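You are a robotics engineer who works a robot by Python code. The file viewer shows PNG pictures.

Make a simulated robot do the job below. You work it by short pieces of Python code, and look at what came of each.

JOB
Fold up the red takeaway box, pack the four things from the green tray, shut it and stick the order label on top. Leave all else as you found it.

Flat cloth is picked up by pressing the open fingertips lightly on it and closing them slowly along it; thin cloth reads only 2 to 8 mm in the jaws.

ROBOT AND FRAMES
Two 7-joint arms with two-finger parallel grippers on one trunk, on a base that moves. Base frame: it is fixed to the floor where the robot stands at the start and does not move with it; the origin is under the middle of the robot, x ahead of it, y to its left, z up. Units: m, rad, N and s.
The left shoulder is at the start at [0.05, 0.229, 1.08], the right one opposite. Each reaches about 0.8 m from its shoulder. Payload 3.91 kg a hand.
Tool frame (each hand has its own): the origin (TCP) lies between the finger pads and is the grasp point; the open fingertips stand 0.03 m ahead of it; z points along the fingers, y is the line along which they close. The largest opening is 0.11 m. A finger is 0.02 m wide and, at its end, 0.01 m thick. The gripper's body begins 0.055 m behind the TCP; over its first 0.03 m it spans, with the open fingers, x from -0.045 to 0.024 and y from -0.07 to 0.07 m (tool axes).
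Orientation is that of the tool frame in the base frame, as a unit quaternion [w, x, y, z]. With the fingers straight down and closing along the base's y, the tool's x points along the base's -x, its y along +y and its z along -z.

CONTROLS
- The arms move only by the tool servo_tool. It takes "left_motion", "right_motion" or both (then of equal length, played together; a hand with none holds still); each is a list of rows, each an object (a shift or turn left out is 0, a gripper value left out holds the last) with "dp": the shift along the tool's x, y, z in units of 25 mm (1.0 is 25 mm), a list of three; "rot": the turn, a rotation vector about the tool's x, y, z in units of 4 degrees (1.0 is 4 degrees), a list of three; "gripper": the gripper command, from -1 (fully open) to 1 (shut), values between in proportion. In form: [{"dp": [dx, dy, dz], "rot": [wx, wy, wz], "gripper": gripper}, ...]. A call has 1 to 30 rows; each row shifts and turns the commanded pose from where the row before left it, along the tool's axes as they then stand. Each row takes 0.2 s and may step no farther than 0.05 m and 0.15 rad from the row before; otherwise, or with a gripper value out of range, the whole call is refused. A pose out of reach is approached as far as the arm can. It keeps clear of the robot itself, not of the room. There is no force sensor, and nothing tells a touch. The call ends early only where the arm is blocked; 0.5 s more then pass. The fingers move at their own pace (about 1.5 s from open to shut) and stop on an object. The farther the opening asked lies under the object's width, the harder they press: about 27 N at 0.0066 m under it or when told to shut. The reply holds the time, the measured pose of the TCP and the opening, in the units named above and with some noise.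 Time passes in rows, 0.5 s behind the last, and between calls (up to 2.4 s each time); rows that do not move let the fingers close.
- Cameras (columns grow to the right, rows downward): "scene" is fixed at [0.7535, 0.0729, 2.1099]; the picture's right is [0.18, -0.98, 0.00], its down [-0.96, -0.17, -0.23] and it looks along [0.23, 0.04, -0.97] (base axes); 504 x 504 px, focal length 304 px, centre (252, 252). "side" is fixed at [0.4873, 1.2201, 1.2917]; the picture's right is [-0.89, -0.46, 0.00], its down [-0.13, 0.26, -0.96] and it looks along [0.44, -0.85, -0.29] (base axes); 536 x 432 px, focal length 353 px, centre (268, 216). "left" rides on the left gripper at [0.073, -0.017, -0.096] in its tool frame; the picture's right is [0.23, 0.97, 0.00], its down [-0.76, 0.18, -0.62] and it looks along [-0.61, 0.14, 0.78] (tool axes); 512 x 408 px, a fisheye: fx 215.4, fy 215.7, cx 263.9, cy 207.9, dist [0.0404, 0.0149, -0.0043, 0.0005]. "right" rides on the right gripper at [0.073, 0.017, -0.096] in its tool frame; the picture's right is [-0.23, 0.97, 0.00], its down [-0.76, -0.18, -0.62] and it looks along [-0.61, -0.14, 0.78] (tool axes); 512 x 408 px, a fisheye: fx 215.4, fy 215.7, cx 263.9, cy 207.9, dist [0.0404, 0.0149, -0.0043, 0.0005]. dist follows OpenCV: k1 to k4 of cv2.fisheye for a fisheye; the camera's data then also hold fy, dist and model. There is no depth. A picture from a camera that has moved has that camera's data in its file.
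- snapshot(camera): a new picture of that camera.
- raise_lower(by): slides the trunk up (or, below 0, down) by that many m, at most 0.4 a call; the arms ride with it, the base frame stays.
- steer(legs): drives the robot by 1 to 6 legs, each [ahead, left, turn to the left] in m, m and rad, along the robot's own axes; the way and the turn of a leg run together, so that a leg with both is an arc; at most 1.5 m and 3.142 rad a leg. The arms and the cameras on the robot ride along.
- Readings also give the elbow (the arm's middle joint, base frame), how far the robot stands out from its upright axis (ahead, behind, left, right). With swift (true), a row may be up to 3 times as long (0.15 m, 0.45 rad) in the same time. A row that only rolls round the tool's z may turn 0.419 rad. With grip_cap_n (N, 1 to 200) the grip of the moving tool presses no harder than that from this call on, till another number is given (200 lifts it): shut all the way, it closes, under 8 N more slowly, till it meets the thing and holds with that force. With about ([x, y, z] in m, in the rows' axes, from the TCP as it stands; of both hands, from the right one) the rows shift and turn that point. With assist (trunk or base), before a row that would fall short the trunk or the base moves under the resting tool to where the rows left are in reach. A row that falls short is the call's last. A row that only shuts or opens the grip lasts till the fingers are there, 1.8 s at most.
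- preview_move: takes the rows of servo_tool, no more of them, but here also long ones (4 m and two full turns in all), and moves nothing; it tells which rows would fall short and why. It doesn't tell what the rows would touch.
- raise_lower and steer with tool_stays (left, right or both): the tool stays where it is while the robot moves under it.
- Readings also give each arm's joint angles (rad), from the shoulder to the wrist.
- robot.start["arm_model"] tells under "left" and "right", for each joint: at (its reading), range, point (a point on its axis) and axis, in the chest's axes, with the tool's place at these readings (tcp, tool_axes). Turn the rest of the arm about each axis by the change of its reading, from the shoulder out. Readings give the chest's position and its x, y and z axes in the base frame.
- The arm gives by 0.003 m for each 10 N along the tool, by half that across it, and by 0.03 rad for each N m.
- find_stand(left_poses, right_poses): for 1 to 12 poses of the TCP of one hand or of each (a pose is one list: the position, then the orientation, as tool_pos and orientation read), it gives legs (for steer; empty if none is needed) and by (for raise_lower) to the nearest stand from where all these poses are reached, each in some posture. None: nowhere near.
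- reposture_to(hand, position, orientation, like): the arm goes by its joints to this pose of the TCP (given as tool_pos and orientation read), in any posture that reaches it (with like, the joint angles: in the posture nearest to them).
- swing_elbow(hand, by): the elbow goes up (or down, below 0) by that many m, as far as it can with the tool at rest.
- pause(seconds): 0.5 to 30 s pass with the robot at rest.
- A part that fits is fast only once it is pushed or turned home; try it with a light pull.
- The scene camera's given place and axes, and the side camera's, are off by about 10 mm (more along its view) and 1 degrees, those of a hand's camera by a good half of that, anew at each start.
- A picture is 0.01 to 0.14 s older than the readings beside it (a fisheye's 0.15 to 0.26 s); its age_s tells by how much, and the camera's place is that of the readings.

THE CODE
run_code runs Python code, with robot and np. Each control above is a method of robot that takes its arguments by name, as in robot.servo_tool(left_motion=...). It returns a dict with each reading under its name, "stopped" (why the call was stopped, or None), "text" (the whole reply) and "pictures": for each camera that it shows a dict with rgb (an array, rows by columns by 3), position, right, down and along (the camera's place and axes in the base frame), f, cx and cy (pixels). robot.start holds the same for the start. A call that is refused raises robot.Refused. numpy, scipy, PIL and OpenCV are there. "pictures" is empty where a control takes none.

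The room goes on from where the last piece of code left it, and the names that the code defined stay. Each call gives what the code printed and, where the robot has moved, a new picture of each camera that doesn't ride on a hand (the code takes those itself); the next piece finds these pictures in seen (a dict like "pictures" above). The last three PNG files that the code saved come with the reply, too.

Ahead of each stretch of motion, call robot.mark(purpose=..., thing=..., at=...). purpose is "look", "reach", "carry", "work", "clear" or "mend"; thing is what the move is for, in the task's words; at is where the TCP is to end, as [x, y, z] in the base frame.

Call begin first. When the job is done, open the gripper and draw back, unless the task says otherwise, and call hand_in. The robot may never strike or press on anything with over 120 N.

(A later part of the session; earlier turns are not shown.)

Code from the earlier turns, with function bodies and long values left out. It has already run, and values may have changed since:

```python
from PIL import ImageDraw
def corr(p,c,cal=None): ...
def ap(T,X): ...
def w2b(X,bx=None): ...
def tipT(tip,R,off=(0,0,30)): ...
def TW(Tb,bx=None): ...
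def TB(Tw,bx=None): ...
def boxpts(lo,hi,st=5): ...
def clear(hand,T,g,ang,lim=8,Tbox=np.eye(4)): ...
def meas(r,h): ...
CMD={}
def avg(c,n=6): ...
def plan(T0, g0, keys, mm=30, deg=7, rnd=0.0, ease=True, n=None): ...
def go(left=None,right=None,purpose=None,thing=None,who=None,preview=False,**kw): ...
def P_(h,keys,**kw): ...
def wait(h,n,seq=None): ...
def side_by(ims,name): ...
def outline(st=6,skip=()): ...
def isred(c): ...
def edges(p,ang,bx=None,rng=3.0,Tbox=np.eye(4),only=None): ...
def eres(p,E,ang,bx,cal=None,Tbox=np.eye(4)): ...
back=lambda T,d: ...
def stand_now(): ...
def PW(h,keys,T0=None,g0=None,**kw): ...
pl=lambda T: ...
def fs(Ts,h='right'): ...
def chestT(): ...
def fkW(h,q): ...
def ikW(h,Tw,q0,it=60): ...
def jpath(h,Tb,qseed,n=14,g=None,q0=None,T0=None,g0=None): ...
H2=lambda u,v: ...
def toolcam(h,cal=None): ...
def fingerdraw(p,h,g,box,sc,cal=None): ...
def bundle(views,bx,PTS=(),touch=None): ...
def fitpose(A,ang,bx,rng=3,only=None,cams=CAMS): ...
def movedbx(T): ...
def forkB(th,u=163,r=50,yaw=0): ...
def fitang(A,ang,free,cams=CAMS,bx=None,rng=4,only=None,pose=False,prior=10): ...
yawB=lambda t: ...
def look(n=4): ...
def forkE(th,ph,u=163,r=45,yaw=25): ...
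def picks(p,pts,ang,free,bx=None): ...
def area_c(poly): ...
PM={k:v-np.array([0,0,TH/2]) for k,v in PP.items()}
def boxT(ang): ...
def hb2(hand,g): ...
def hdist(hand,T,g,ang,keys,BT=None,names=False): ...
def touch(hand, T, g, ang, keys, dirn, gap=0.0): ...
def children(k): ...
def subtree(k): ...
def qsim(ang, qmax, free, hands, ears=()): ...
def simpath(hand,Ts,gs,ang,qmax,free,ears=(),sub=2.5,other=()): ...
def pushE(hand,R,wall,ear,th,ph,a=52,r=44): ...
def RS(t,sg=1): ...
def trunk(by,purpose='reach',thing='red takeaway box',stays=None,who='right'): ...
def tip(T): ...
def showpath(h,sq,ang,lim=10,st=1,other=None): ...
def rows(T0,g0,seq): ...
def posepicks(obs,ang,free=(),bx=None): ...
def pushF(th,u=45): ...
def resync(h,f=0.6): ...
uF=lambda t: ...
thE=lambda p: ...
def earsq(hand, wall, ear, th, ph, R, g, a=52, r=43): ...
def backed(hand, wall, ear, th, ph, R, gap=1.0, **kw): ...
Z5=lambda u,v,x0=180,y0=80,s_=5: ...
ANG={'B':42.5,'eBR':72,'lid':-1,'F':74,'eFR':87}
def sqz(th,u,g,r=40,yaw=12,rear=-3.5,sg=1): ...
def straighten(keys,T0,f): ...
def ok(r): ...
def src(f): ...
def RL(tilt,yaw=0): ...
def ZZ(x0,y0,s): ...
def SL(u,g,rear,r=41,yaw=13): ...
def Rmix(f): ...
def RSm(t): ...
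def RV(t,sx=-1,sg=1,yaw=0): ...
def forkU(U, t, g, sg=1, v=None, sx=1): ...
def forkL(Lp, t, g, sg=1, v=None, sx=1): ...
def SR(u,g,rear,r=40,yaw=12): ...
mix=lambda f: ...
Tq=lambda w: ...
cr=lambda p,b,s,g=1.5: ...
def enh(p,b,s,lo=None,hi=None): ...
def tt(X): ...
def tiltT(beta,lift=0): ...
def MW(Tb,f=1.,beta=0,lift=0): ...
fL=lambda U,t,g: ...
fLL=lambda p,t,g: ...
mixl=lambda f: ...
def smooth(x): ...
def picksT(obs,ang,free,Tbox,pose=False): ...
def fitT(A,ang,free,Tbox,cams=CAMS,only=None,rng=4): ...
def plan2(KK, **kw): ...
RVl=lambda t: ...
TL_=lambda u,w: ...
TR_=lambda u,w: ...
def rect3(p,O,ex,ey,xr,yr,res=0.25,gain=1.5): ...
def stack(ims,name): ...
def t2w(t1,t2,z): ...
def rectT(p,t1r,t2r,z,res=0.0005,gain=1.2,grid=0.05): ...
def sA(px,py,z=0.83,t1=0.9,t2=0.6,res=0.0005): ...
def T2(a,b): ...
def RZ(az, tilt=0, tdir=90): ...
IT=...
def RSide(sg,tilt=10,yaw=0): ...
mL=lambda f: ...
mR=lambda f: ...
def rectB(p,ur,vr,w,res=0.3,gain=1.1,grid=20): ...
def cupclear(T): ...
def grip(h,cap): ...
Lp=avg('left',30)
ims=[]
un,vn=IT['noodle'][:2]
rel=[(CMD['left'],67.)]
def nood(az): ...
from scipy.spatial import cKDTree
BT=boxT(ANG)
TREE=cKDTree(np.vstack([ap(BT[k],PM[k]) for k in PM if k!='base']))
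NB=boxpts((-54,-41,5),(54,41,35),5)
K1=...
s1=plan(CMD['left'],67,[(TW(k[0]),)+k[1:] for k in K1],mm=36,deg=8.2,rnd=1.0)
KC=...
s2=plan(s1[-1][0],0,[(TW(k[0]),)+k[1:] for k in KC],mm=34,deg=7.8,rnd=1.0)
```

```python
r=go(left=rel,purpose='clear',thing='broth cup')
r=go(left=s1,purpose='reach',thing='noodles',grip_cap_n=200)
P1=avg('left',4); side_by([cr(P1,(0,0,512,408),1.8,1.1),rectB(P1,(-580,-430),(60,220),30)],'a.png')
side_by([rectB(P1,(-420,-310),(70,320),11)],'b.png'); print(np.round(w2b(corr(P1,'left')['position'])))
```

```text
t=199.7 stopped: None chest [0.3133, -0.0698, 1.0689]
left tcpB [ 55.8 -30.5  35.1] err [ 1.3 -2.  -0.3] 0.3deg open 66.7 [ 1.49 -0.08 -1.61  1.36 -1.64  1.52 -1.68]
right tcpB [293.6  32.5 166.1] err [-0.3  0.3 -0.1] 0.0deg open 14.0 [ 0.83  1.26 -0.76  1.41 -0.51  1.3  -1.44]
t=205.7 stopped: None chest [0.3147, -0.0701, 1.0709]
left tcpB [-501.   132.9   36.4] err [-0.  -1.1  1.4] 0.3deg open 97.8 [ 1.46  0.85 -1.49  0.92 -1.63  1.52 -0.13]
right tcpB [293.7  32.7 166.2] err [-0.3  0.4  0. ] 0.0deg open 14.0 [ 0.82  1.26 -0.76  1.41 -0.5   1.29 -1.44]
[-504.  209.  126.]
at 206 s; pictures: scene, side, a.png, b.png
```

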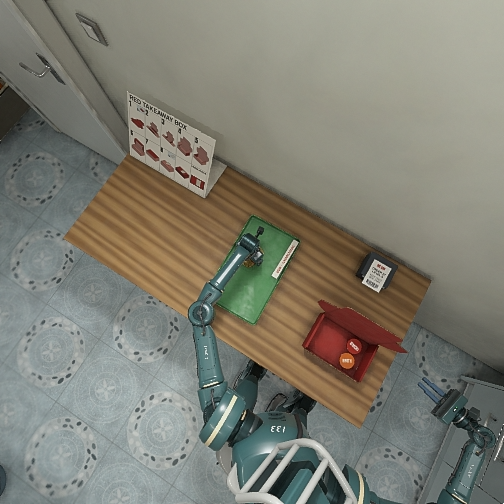

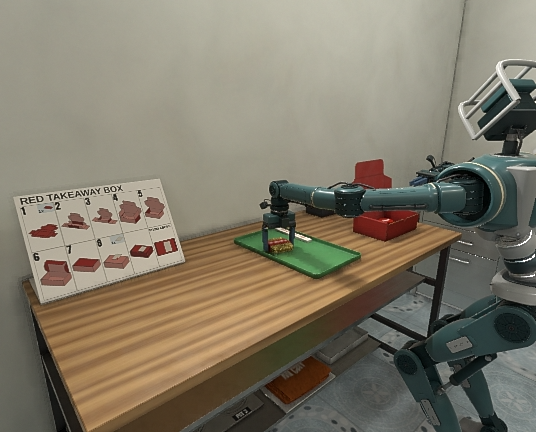

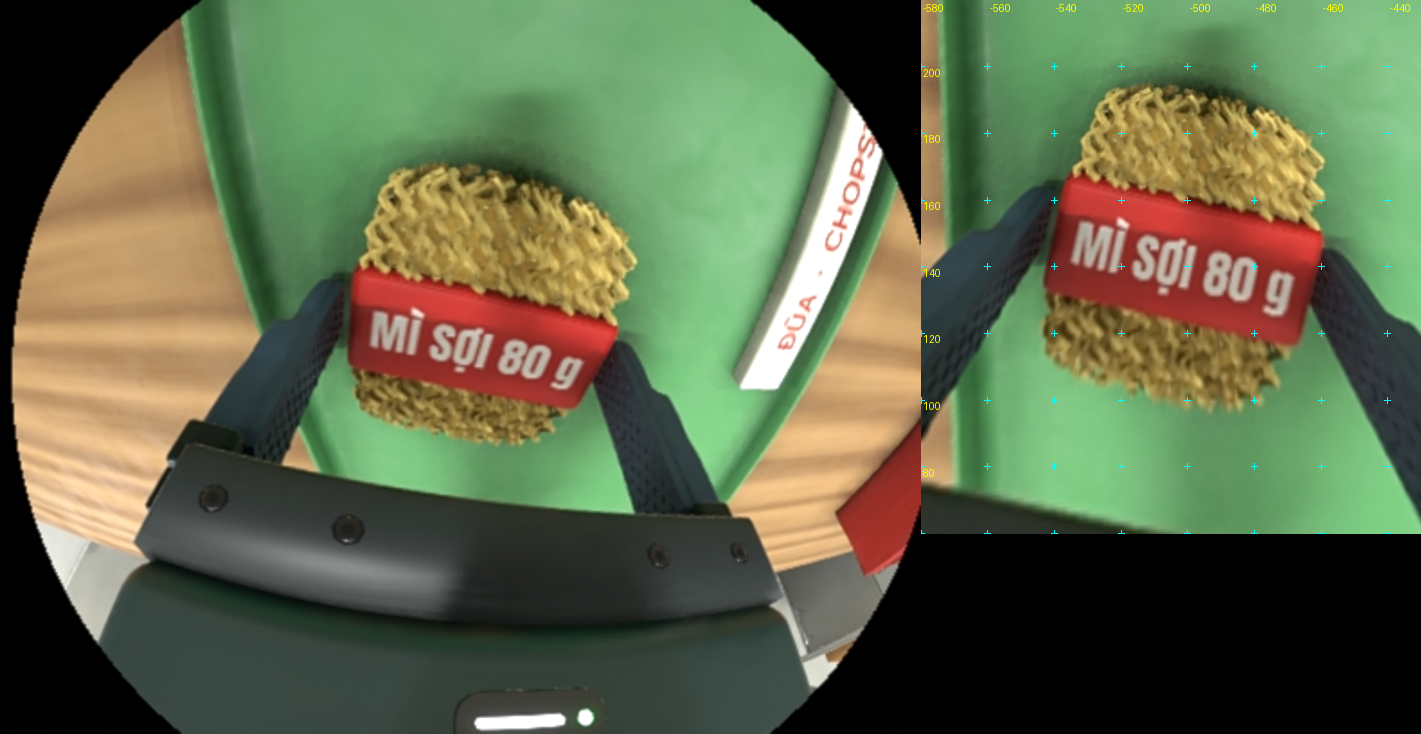

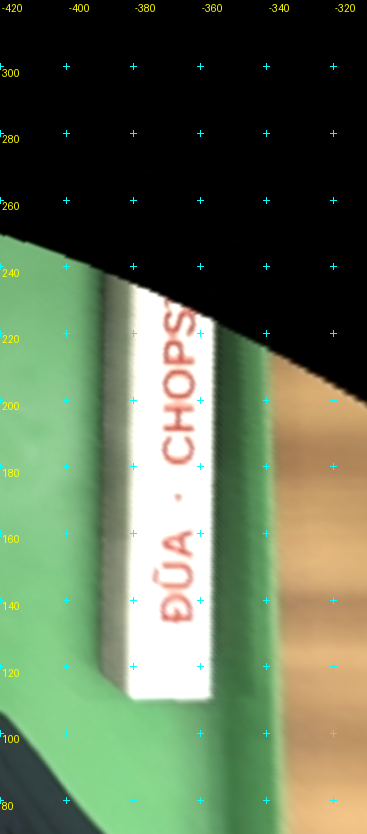

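```python
o=grip('left',14)
if 74<o<90:
    KC=[(tipT((un+8,vn-8,58),RZ(75)),0),(tipT((-340,15,116),RZ(38)),0),(tipT((-160,-12,120),RZ(10)),0),(tipT((-52,-3,108),RZ(0)),0),(tipT((-44,2,55),RZ(0)),0,0.8),(tipT((-44,2,4.4),RZ(0)),0,0.55)]
    r=go(left=P_('left',KC,mm=34,deg=7.8,rnd=1.0),purpose='carry',thing='noodles')
Lp=avg('left',10); print(np.round(w2b(corr(Lp,'left')['position'])))
side_by([cr(Lp,(0,0,512,408),2.4,1.3)],'b.png')
```

```text
t=208.4 stopped: None chest [0.3145, -0.0701, 1.0709]
left tcpB [-501.2  132.6   36.9] err [-0.2 -1.4  1.9] 0.3deg open 66.5 [ 1.46  0.85 -1.49  0.91 -1.63  1.52 -0.13]
right tcpB [293.7  32.5 166.3] err [-0.2  0.2  0.1] 0.1deg open 14.0 [ 0.82  1.26 -0.76  1.41 -0.5   1.29 -1.44]
[-504.  209.  126.]
at 208 s; pictures: scene, side, b.png
```

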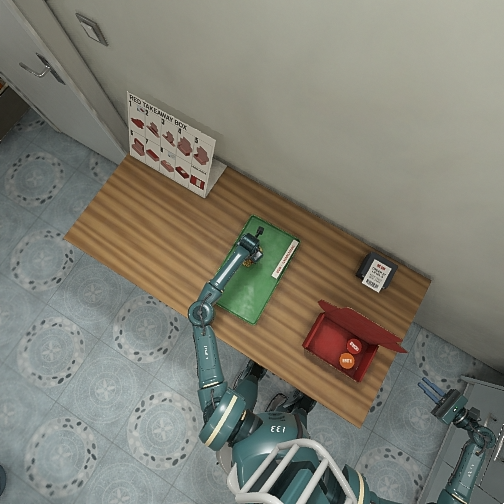

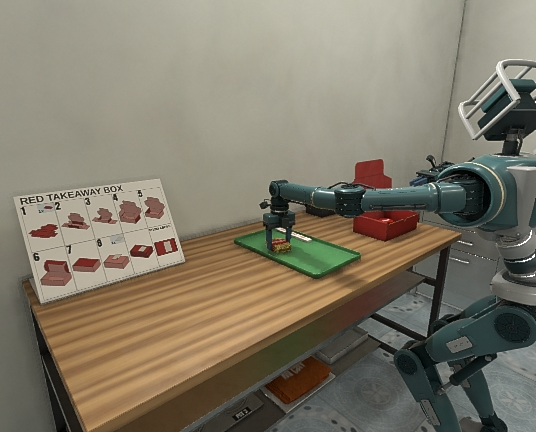

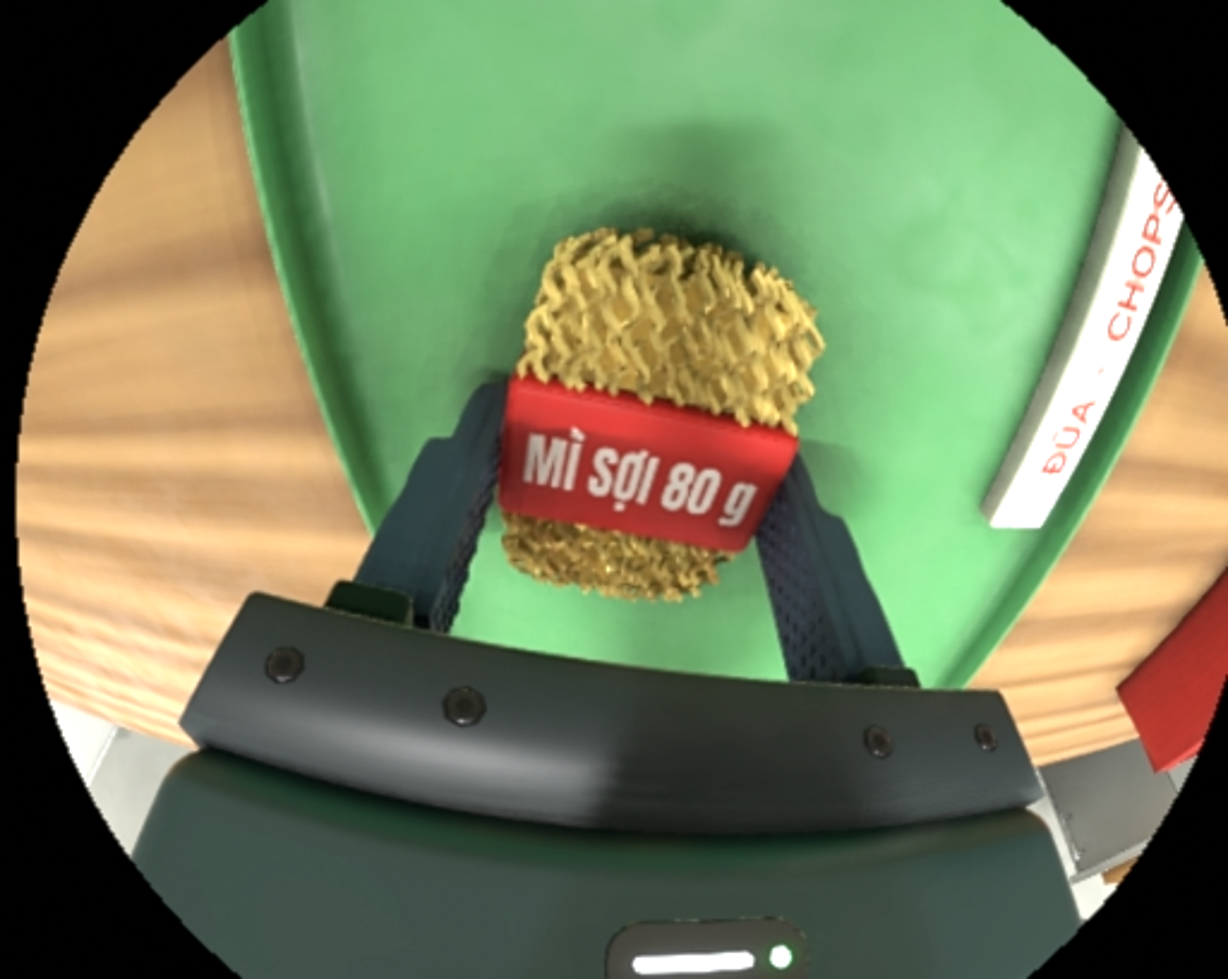

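```python
KC=[(tipT((un+8,vn-8,58),RZ(75)),0),(tipT((-340,15,116),RZ(38)),0),(tipT((-160,-12,120),RZ(10)),0),(tipT((-52,-3,108),RZ(0)),0),(tipT((-44,2,55),RZ(0)),0,0.8),(tipT((-44,2,4.4),RZ(0)),0,0.55)]
s2=P_('left',KC,mm=34,deg=7.8,rnd=1.0)
r=go(left=s2[:2],purpose='carry',thing='noodles',grip_cap_n=7)
Lp=avg('left',4)
side_by([cr(Lp,(0,0,512,408),1.8,1.2),cr(avg('side',6),(240,200,340,280),9,1.2)],'b.png')
```

```text
t=209.3 stopped: None chest [0.314, -0.0708, 1.0677]
left tcpB [-491.7  123.5   74.9] err [ 0.1 -1.6  1.7] 0.3deg open 65.7 [ 1.56  0.9  -1.56  1.02 -1.58  1.58 -0.12]
right tcpB [293.4  32.  168.4] err [-0.6 -0.2  2.2] 0.0deg open 14.0 [ 0.83  1.26 -0.76  1.41 -0.51  1.3  -1.43]
at 209 s; pictures: scene, side, b.png
```

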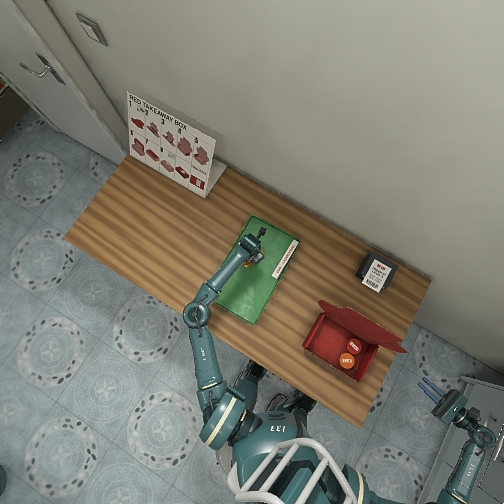

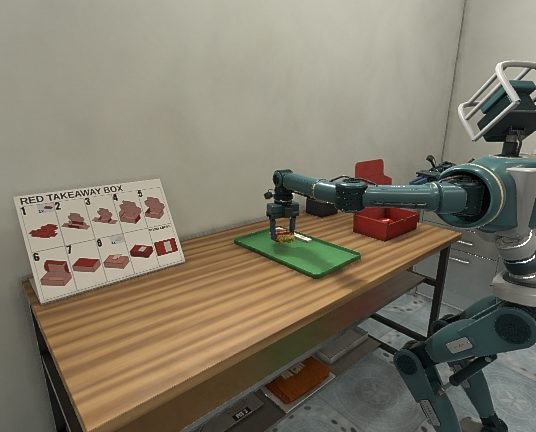

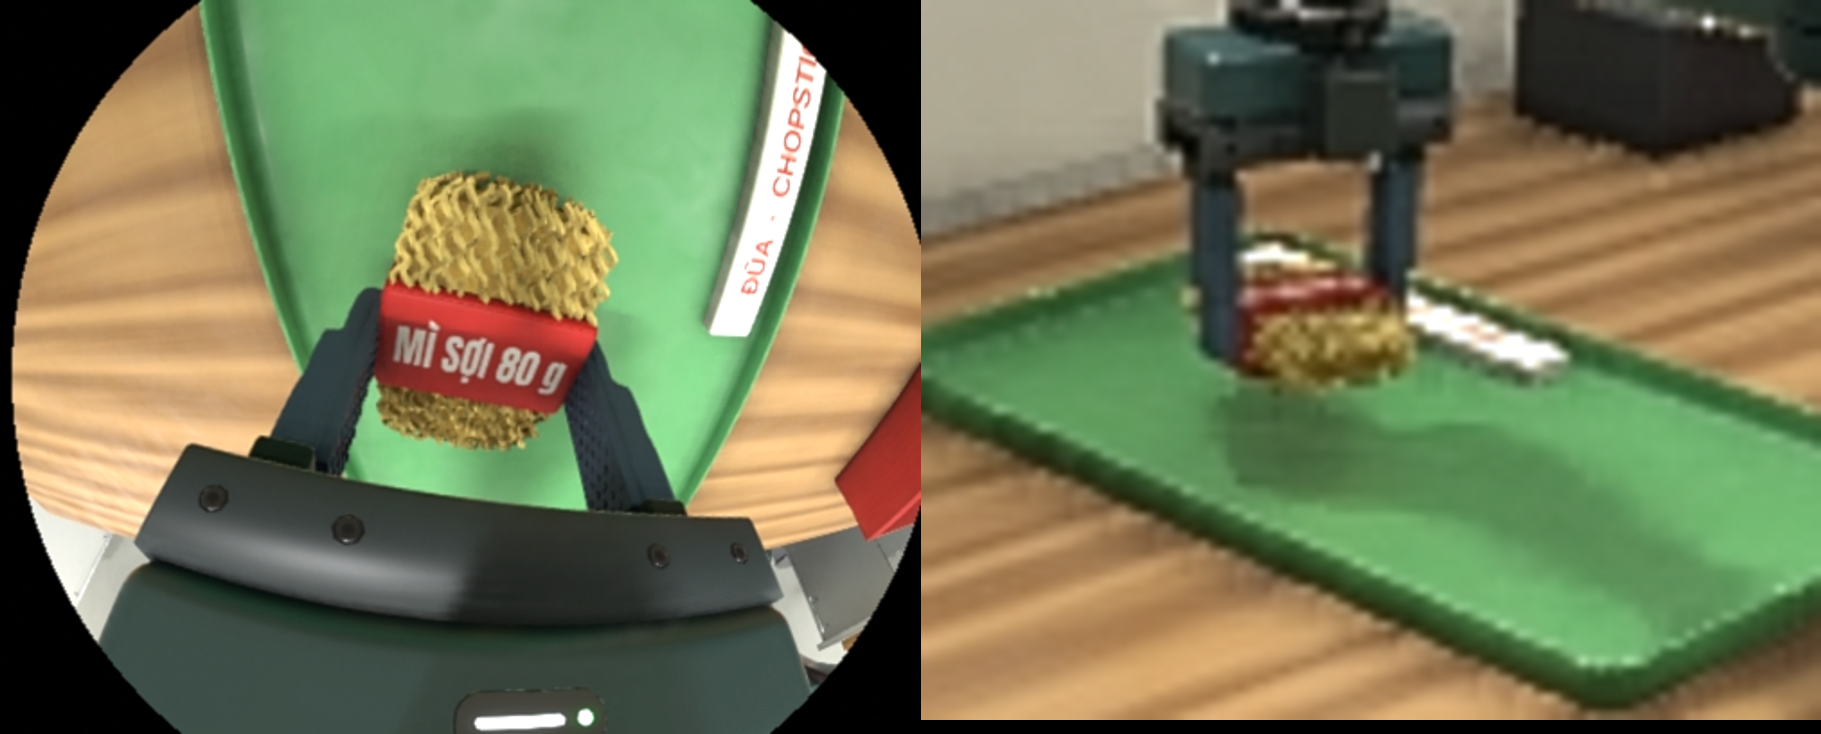

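```python
r=go(left=s2[2:],purpose='carry',thing='noodles')
Lp=avg('left',6); print(np.round(w2b(corr(Lp,'left')['position'])))
side_by([cr(Lp,(0,0,512,408),2.4,1.3)],'b.png')
```

```text
t=213.8 stopped: None chest [0.3127, -0.0711, 1.0694]
left tcpB [-45.1   0.8  37.5] err [-1.1 -1.2  3.1] 0.1deg open 65.7 [ 1.5   0.23 -1.61  1.56 -1.64  1.51 -0.21]
right tcpB [293.4  31.8 168.4] err [-0.6 -0.4  2.2] 0.1deg open 14.0 [ 0.82  1.26 -0.76  1.41 -0.51  1.29 -1.44]
[ 29.  20. 125.]
at 214 s; pictures: scene, side, b.png
```

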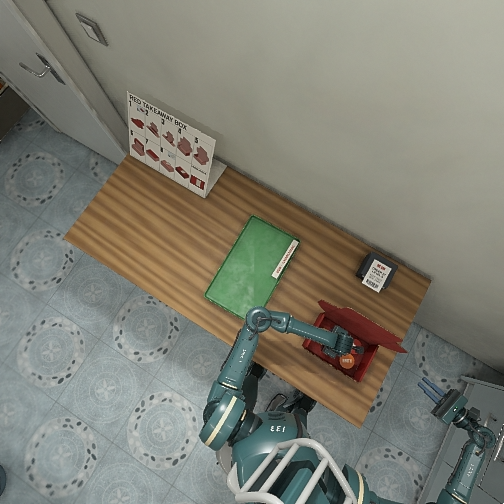

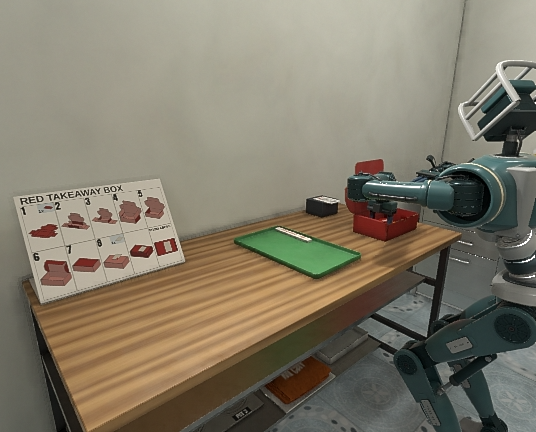

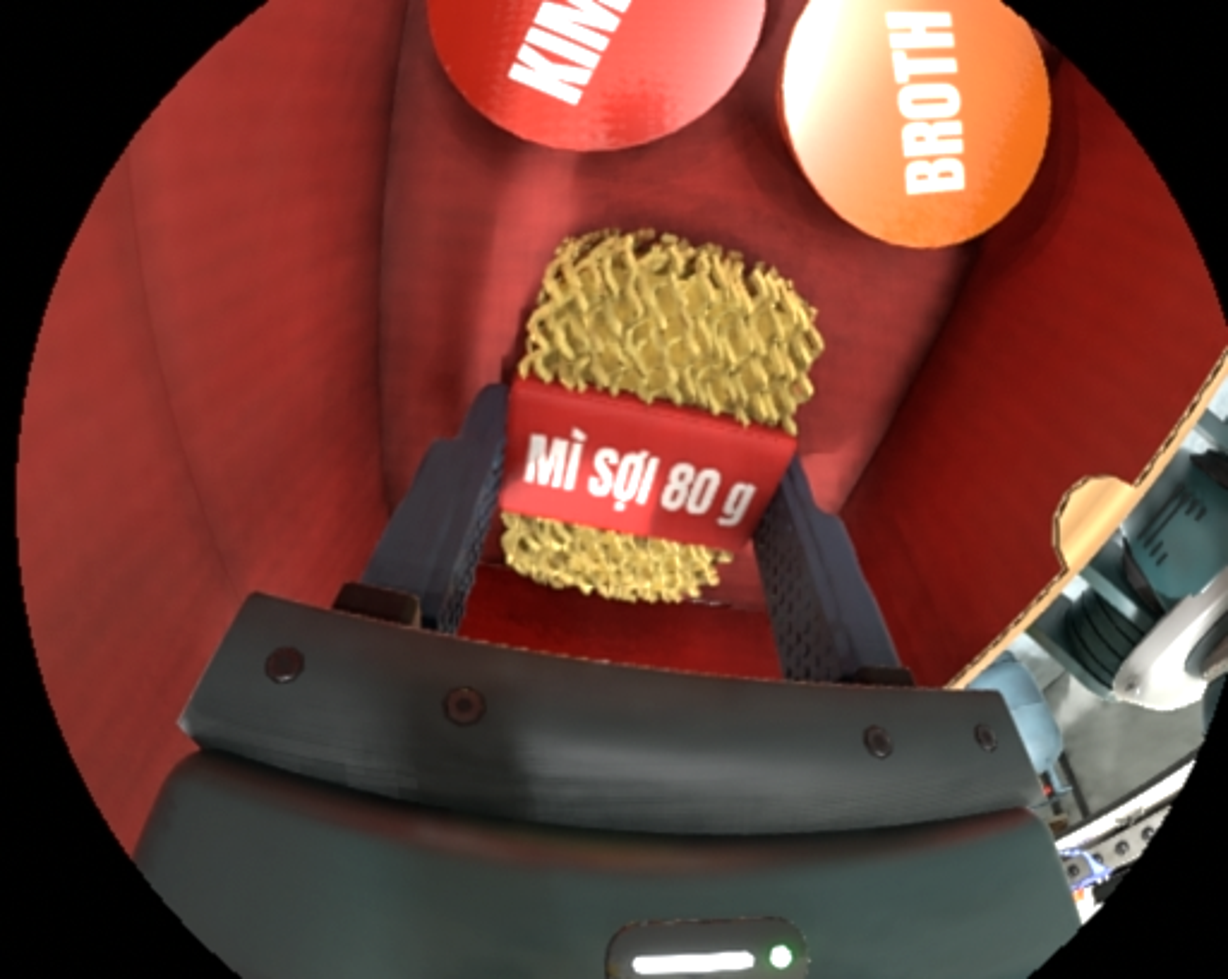

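```python
K1=[(tipT((-45,1,70),RZ(0)),92,0.8),(tipT((-70,-4,106),RZ(-4)),84),(tipT((-220,-5,110),RZ(-42)),50),(tipT((-345,95,80),RZ(-84)),33),(tipT((-366,126,26),RZ(-90)),32,0.7)]
s1=plan(CMD['left'],92,[(TW(k[0]),)+k[1:] for k in K1],mm=34,deg=8,rnd=1.0)
showpath('left',s1,ANG,lim=40)
r=go(left=s1,preview=True)
if ok(r):
    r=go(left=[(CMD['left'],92.)],purpose='clear',thing='noodles',grip_cap_n=40); print(r['left_opening'])
    r=go(left=s1,purpose='reach',thing='chopsticks',grip_cap_n=200)
    Lp=avg('left',12); print(np.round(w2b(corr(Lp,'left')['position'])))
    side_by([cr(Lp,(0,0,512,408),2.2,1.0),rectB(Lp,(-400,-320),(70,170),9,0.12,1.0,10)],'b.png')
    S=avg('scene',10); side_by([rectB(S,(-140,140),(-100,100),27,0.3,1.3)],'a.png')
```

```text
[-44.   2.  17.] 92 {'base': 'f+:17', 'F': 'F+:16', 'B': 'F-:17', 'lid': 'body:18'} tab 18.1 
[-45.   1.  40.] 92 {'base': 'f+:40', 'F': 'F+:16', 'B': 'F-:20', 'lid': 'F-:21'} tab 41.2 
[-49.   0.  67.] 92 {'F': 'f+:21', 'B': 'f-:27', 'lid': 'F-:24', 'tuck': 'body:37'} tab 68.5 
[-64.  -2.  91.] 87 {'F': 'f+:29', 'B': 'f-:38', 'lid': 'body:29', 'tuck': 'body:34', 'dL': 'body:38'} tab 92.8 
[-89.  -4. 105.] 80 {'lid': 'body:30', 'tuck': 'body:34', 'eFL': 'f+:38', 'oL': 'f+:35', 'sL': 'f+:35', 'iL': 'f+:34', 'dL': 'body:31'} tab 106.1 
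[-120.   -4.  107.] 73 {'lid': 'body:33', 'tuck': 'body:37', 'eBL': 'f-:37', 'oL': 'f-:36', 'sL': 'f-:37', 'iL': 'f-:36', 'dL': 'body:30'} tab 108.8 
[-151.   -5.  108.] 66 {'eBL': 'f-:38', 'oL': 'f-:37', 'sL': 'f-:38', 'iL': 'f-:38', 'dL': 'body:30'} tab 109.7 
[-183.   -5.  109.] 58 {'dL': 'body:32'} tab 110.5 
[-213.   -1.  108.] 51 {'dL': 'body:34'} tab 110.0 
[-239.   11.  105.] 47 {'dL': 'body:37'} tab 106.6 
[-263.   30.  100.] 44 {} tab 101.1 
[-287.   49.   94.] 41 {} tab 95.4 
[-311.   68.   88.] 38 {} tab 89.7 
[-333.   86.   81.] 34 {} tab 82.4 
[-348.  101.   68.] 33 {} tab 69.4 
[-357.  113.   49.] 32 {} tab 50.9 
[-363.  122.   34.] 32 {} tab 35.3 
[-366.  126.   26.] 32 {} tab 27.5 
18 rows; every row is in reach
t=214.6 stopped: None chest [0.3128, -0.0711, 1.0694]
left tcpB [-44.9   0.7  35.9] err [-0.9 -1.3  1.5] 0.1deg open 91.5 [ 1.5   0.23 -1.61  1.56 -1.64  1.51 -0.21]
right tcpB [293.3  31.9 168.3] err [-0.6 -0.4  2.1] 0.0deg open 14.0 [ 0.82  1.26 -0.76  1.41 -0.51  1.29 -1.44]
0.0915
t=218.6 stopped: None chest [0.3128, -0.0711, 1.0694]
left tcpB [-367.   124.8   58.9] err [-1.  -1.2  2.9] 0.4deg open 32.5 [ 1.48  0.78 -1.48  1.24 -1.64  1.58 -2.66]
right tcpB [293.5  31.8 168.3] err [-0.5 -0.4  2.1] 0.1deg open 14.0 [ 0.82  1.26 -0.76  1.41 -0.51  1.29 -1.44]
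[-347.   51.  147.]
at 219 s; pictures: scene, side, b.png, a.png
```

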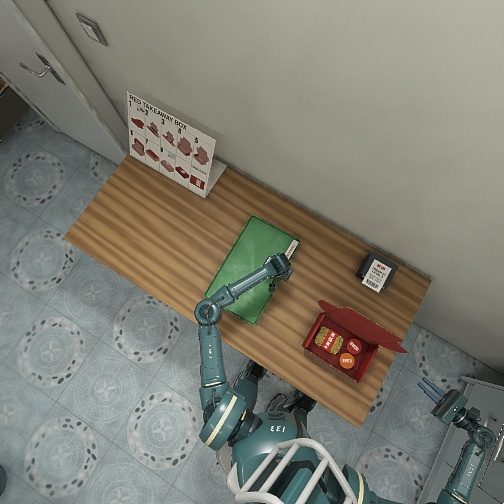

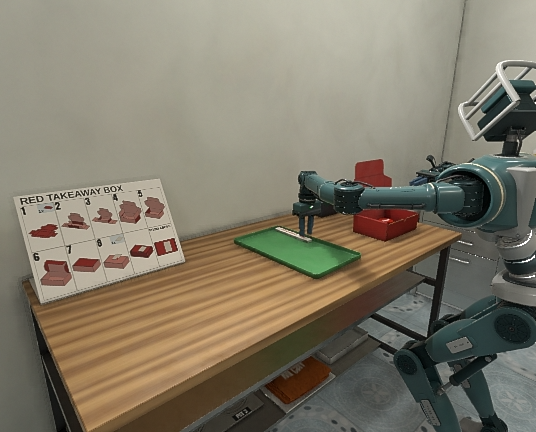

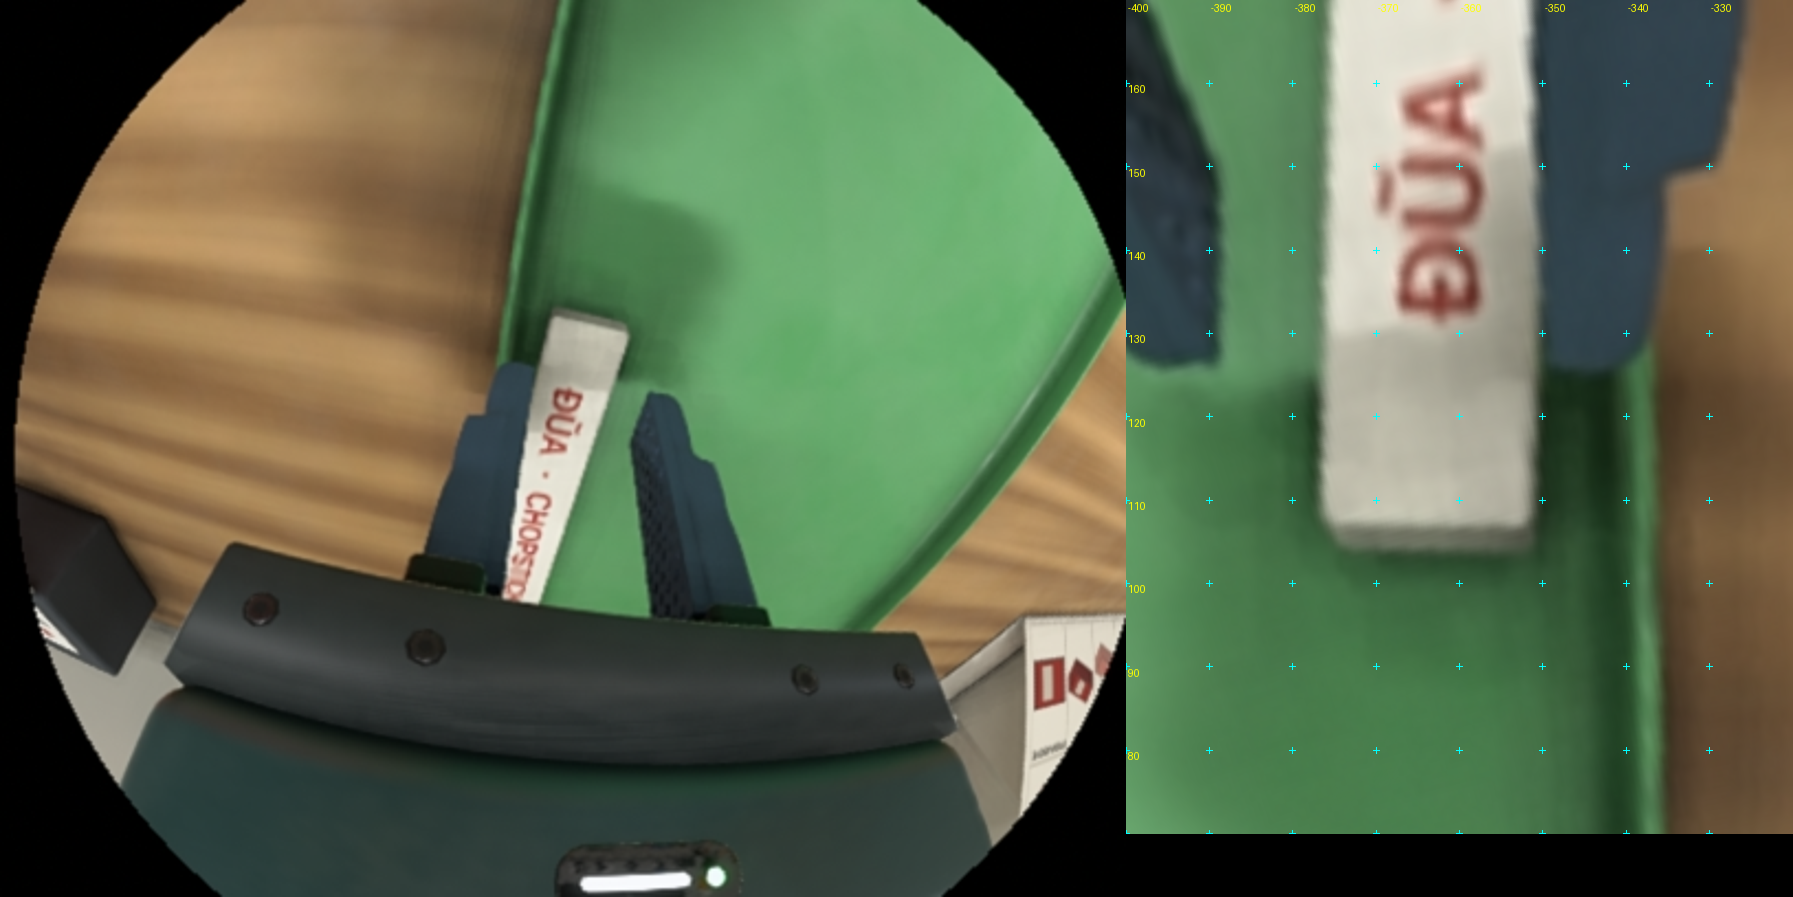

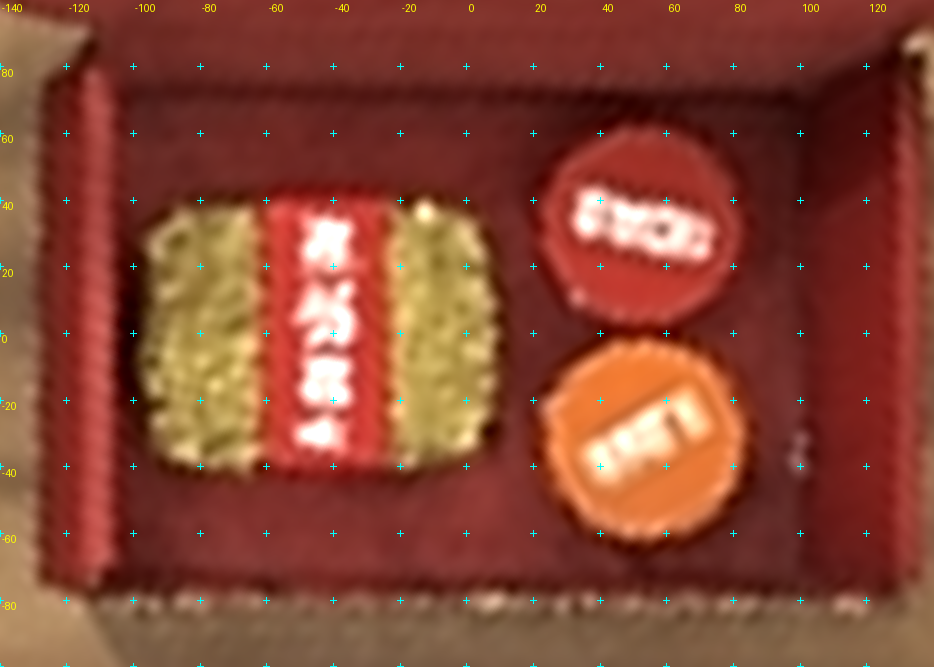

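```python
sq=[(TW(tipT((u,126,w),RZ(-90))),32.) for u,w in((-366.4,19),(-366.5,11),(-366.6,6),(-367.3,1.8))]
r=go(left=sq,purpose='reach',thing='chopsticks')
P1=avg('left',4)
zerr=TB(meas(r,'left'))[2,3]-TB(CMD['left'])[2,3]; print(zerr)
if zerr<5:
    r=go(left=[(TW(tipT((-365.5,126,1.8),RZ(-90))),0.)],grip_cap_n=16); r=go(left=wait('left',1))
Lp=avg('left',4)
side_by([cr(P1,(60,40,440,340),2.4,1.0),cr(Lp,(60,40,440,340),2.4,1.0)],'b.png')
```

```text
t=219.6 stopped: None chest [0.3124, -0.0698, 1.0696]
left tcpB [-367.1  125.2   42.1] err [ 0.2 -0.8 10.3] 0.5deg open 32.5 [ 1.47  0.78 -1.52  1.23 -1.63  1.52 -2.67]
right tcpB [294.1  31.3 167.1] err [ 0.1 -0.9  0.9] 0.4deg open 14.0 [ 0.82  1.26 -0.76  1.41 -0.5   1.29 -1.44]
10.299999999999972
at 220 s; pictures: scene, side, b.png
```

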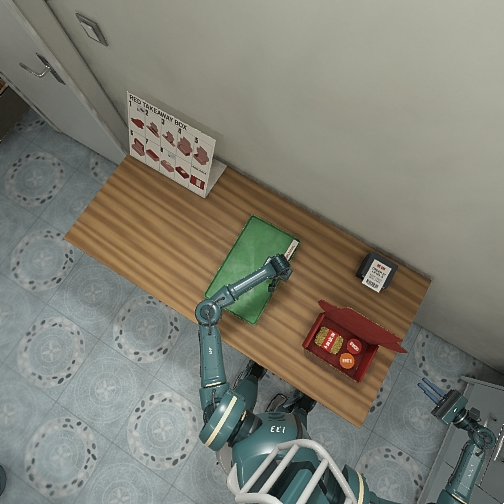

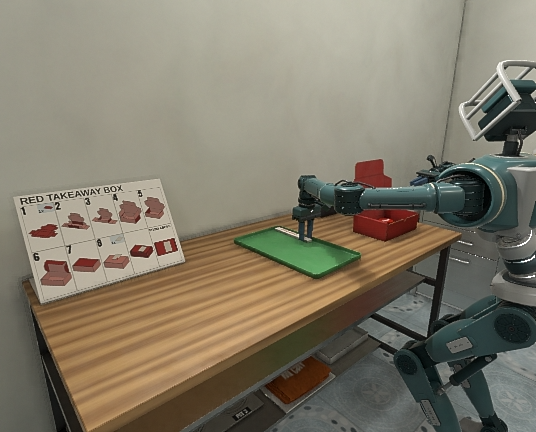

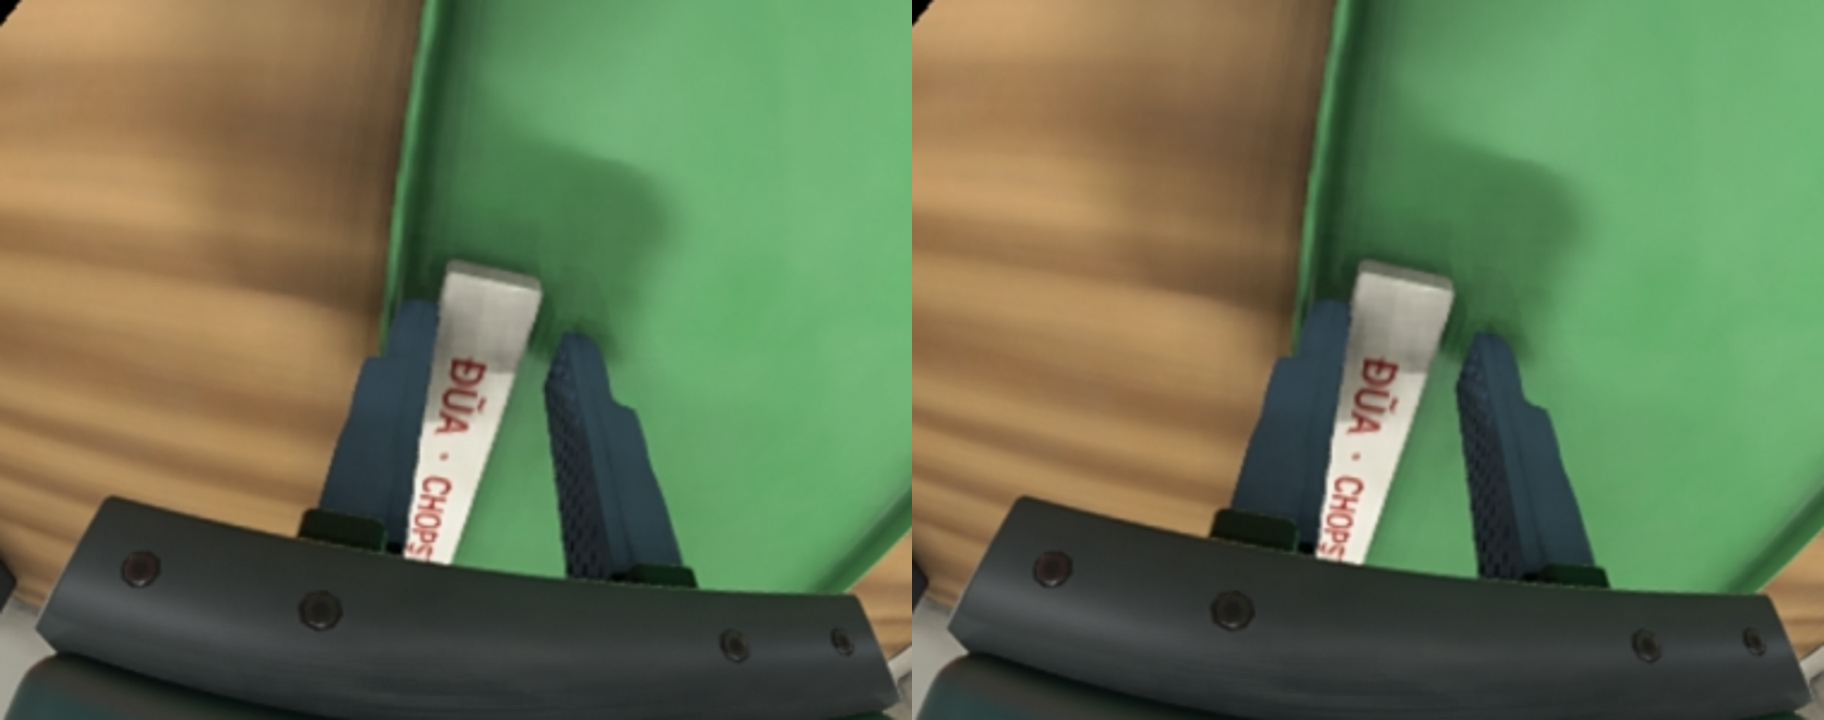

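```python
Lp=avg('left',20); print(np.round(w2b(corr(Lp,'left')['position']),1))
side_by([rectB(Lp,(-400,-320),(70,170),10,0.1,1.5,10),cr(Lp,(200,130,310,230),8,1.7)],'b.png')
```

```text
[-348.1   50.9  129.7]
at 220 s; pictures: b.png
```

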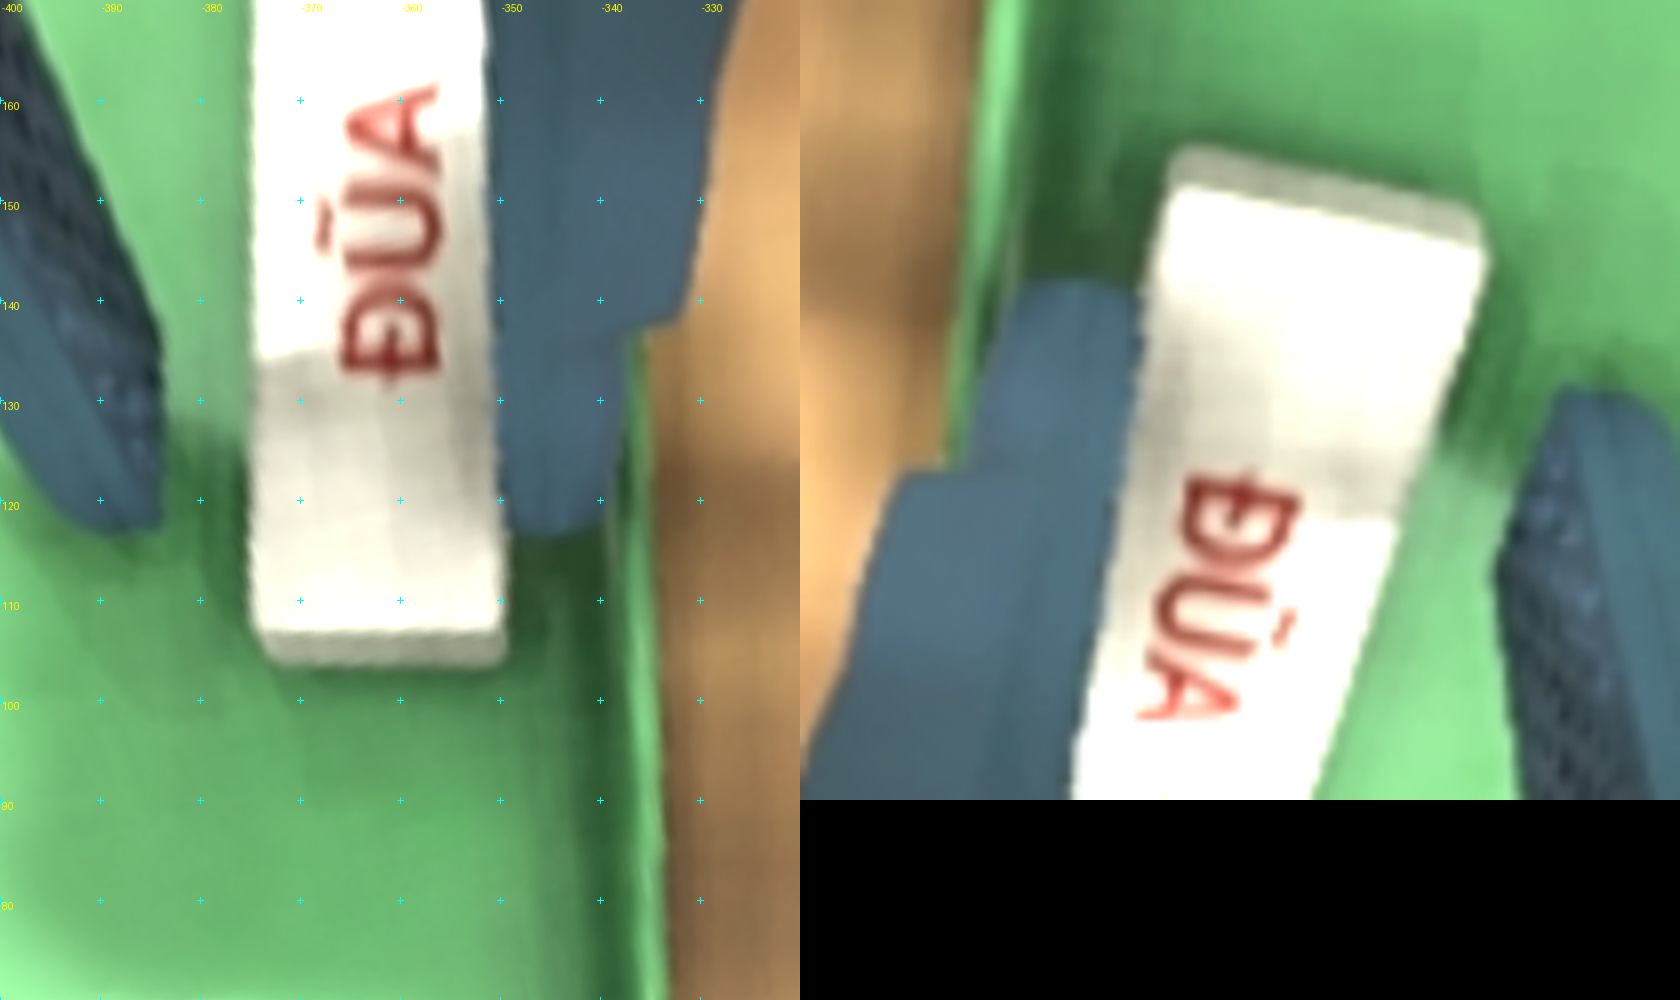

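```python
sq=[(TW(tipT((u,126,w),RZ(-90))),32.) for u,w in((-367.3,6.8),(-370.5,6.8),(-375,6.8),(-378,6.8))]
r=go(left=sq,purpose='mend',thing='chopsticks')
Lp=avg('left',10); print(np.round(w2b(corr(Lp,'left')['position']),1))
side_by([rectB(Lp,(-410,-320),(70,170),10,0.12,1.5,10),cr(Lp,(60,40,440,340),2.4,1.0)],'b.png')
```

```text
t=220.7 stopped: None chest [0.3133, -0.0699, 1.0685]
left tcpB [-377.4  124.7   42.5] err [ 0.6 -1.3  5.7] 0.3deg open 32.3 [ 1.47  0.79 -1.52  1.22 -1.63  1.53 -2.69]
right tcpB [293.2  32.  167.6] err [-0.8 -0.2  1.4] 0.2deg open 14.0 [ 0.82  1.26 -0.76  1.41 -0.5   1.29 -1.44]
[-358.6   52.3  129.6]
at 221 s; pictures: scene, side, b.png
```

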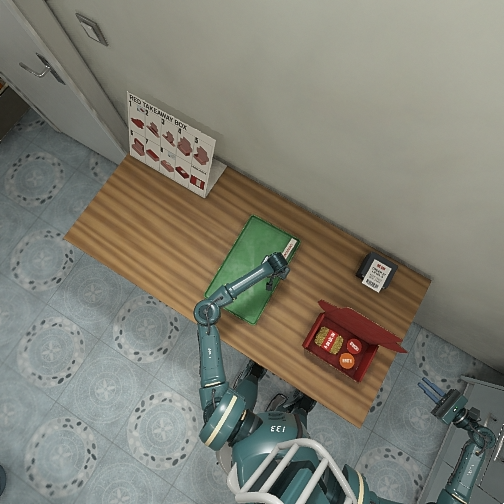

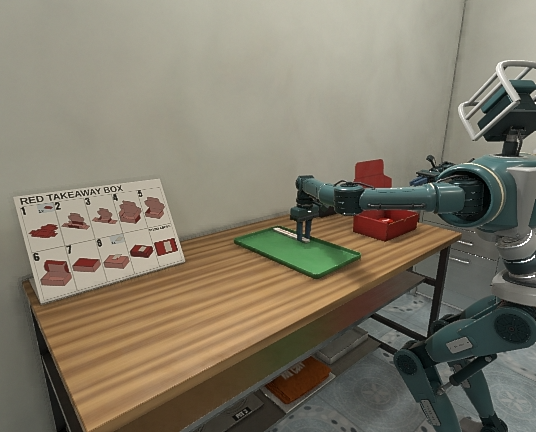

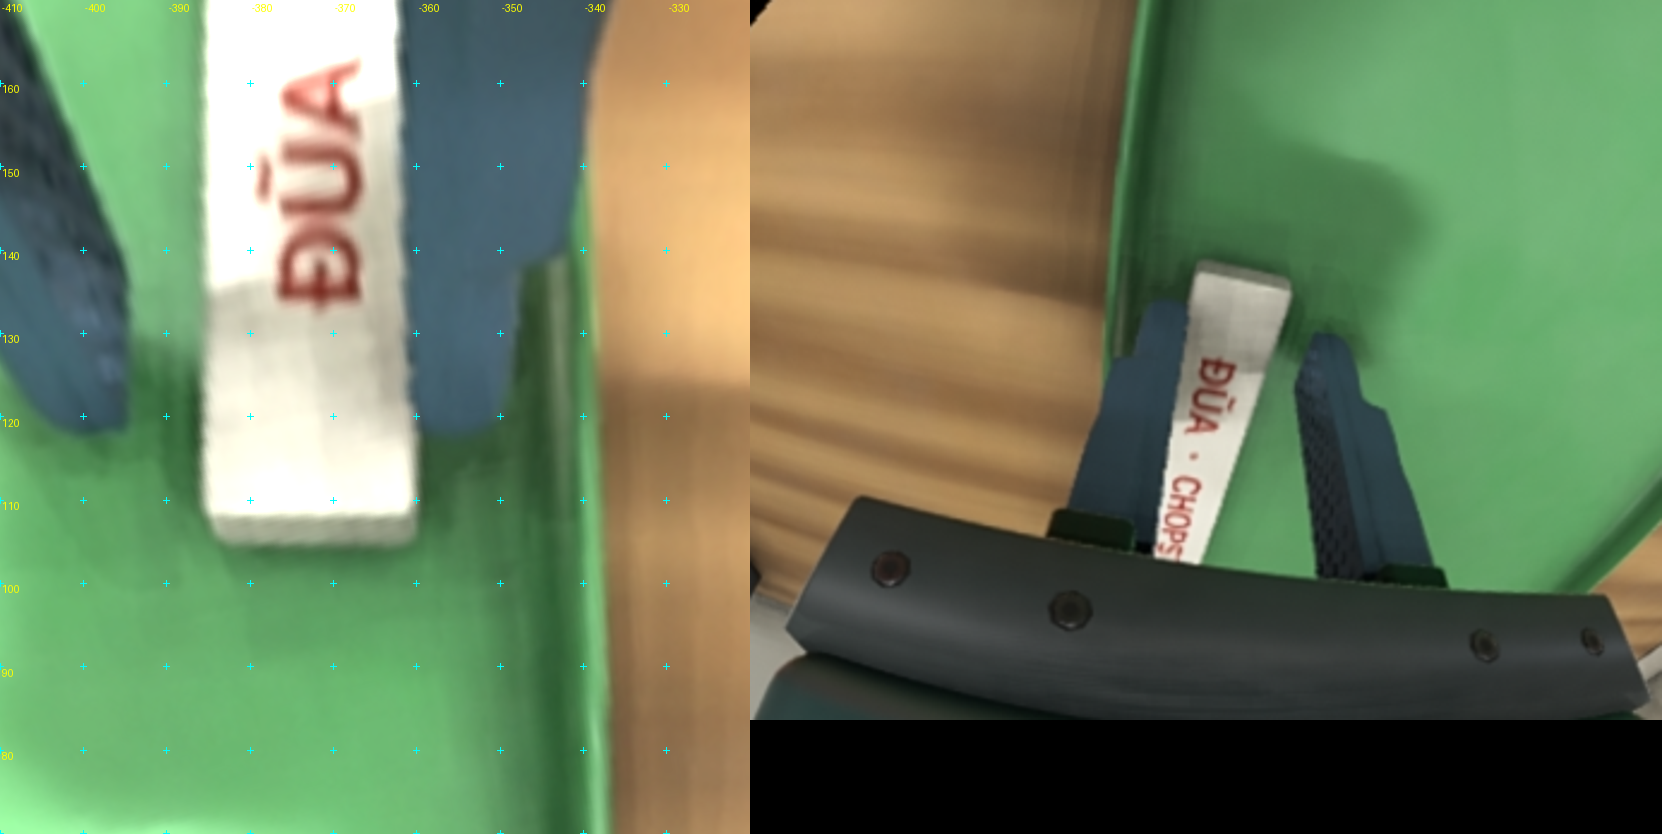

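```python
sq=[(TW(tipT((u,128,w),RZ(-90))),32.) for u,w in((-377.5,13),(-374,13.5),(-373,9),(-373,3.3))]
r=go(left=sq,purpose='reach',thing='chopsticks')
zerr=TB(meas(r,'left'))[2,3]-TB(CMD['left'])[2,3]; print(zerr)
if zerr<5: o=grip('left',18)
Lp=avg('left',6)
side_by([rectB(Lp,(-410,-320),(70,170),10,0.12,1.5,10),cr(Lp,(60,40,440,340),2.4,1.0)],'b.png')
S=avg('scene',8); side_by([rectB(S,(-440,-300),(60,320),10,0.3,1.1)],'a.png')
```

```text
t=222.0 stopped: None chest [0.3136, -0.0698, 1.0686]
left tcpB [-372.1  127.8   36.2] err [ 0.9 -0.2  2.9] 0.3deg open 32.0 [ 1.46  0.77 -1.52  1.21 -1.64  1.52 -2.69]
right tcpB [293.1  32.2 167.6] err [-0.9 -0.   1.4] 0.1deg open 14.0 [ 0.82  1.26 -0.76  1.41 -0.51  1.29 -1.44]
2.900000000000013
t=222.7 stopped: None chest [0.3136, -0.0698, 1.0686]
left tcpB [-372.1  127.6   36.2] err [ 0.9 -0.4  2.9] 0.3deg open 24.8 [ 1.46  0.77 -1.52  1.21 -1.64  1.52 -2.69]
right tcpB [293.1  32.3 167.5] err [-0.9  0.1  1.3] 0.1deg open 14.0 [ 0.82  1.26 -0.76  1.41 -0.51  1.29 -1.44]
at 223 s; pictures: scene, side, b.png, a.png
```

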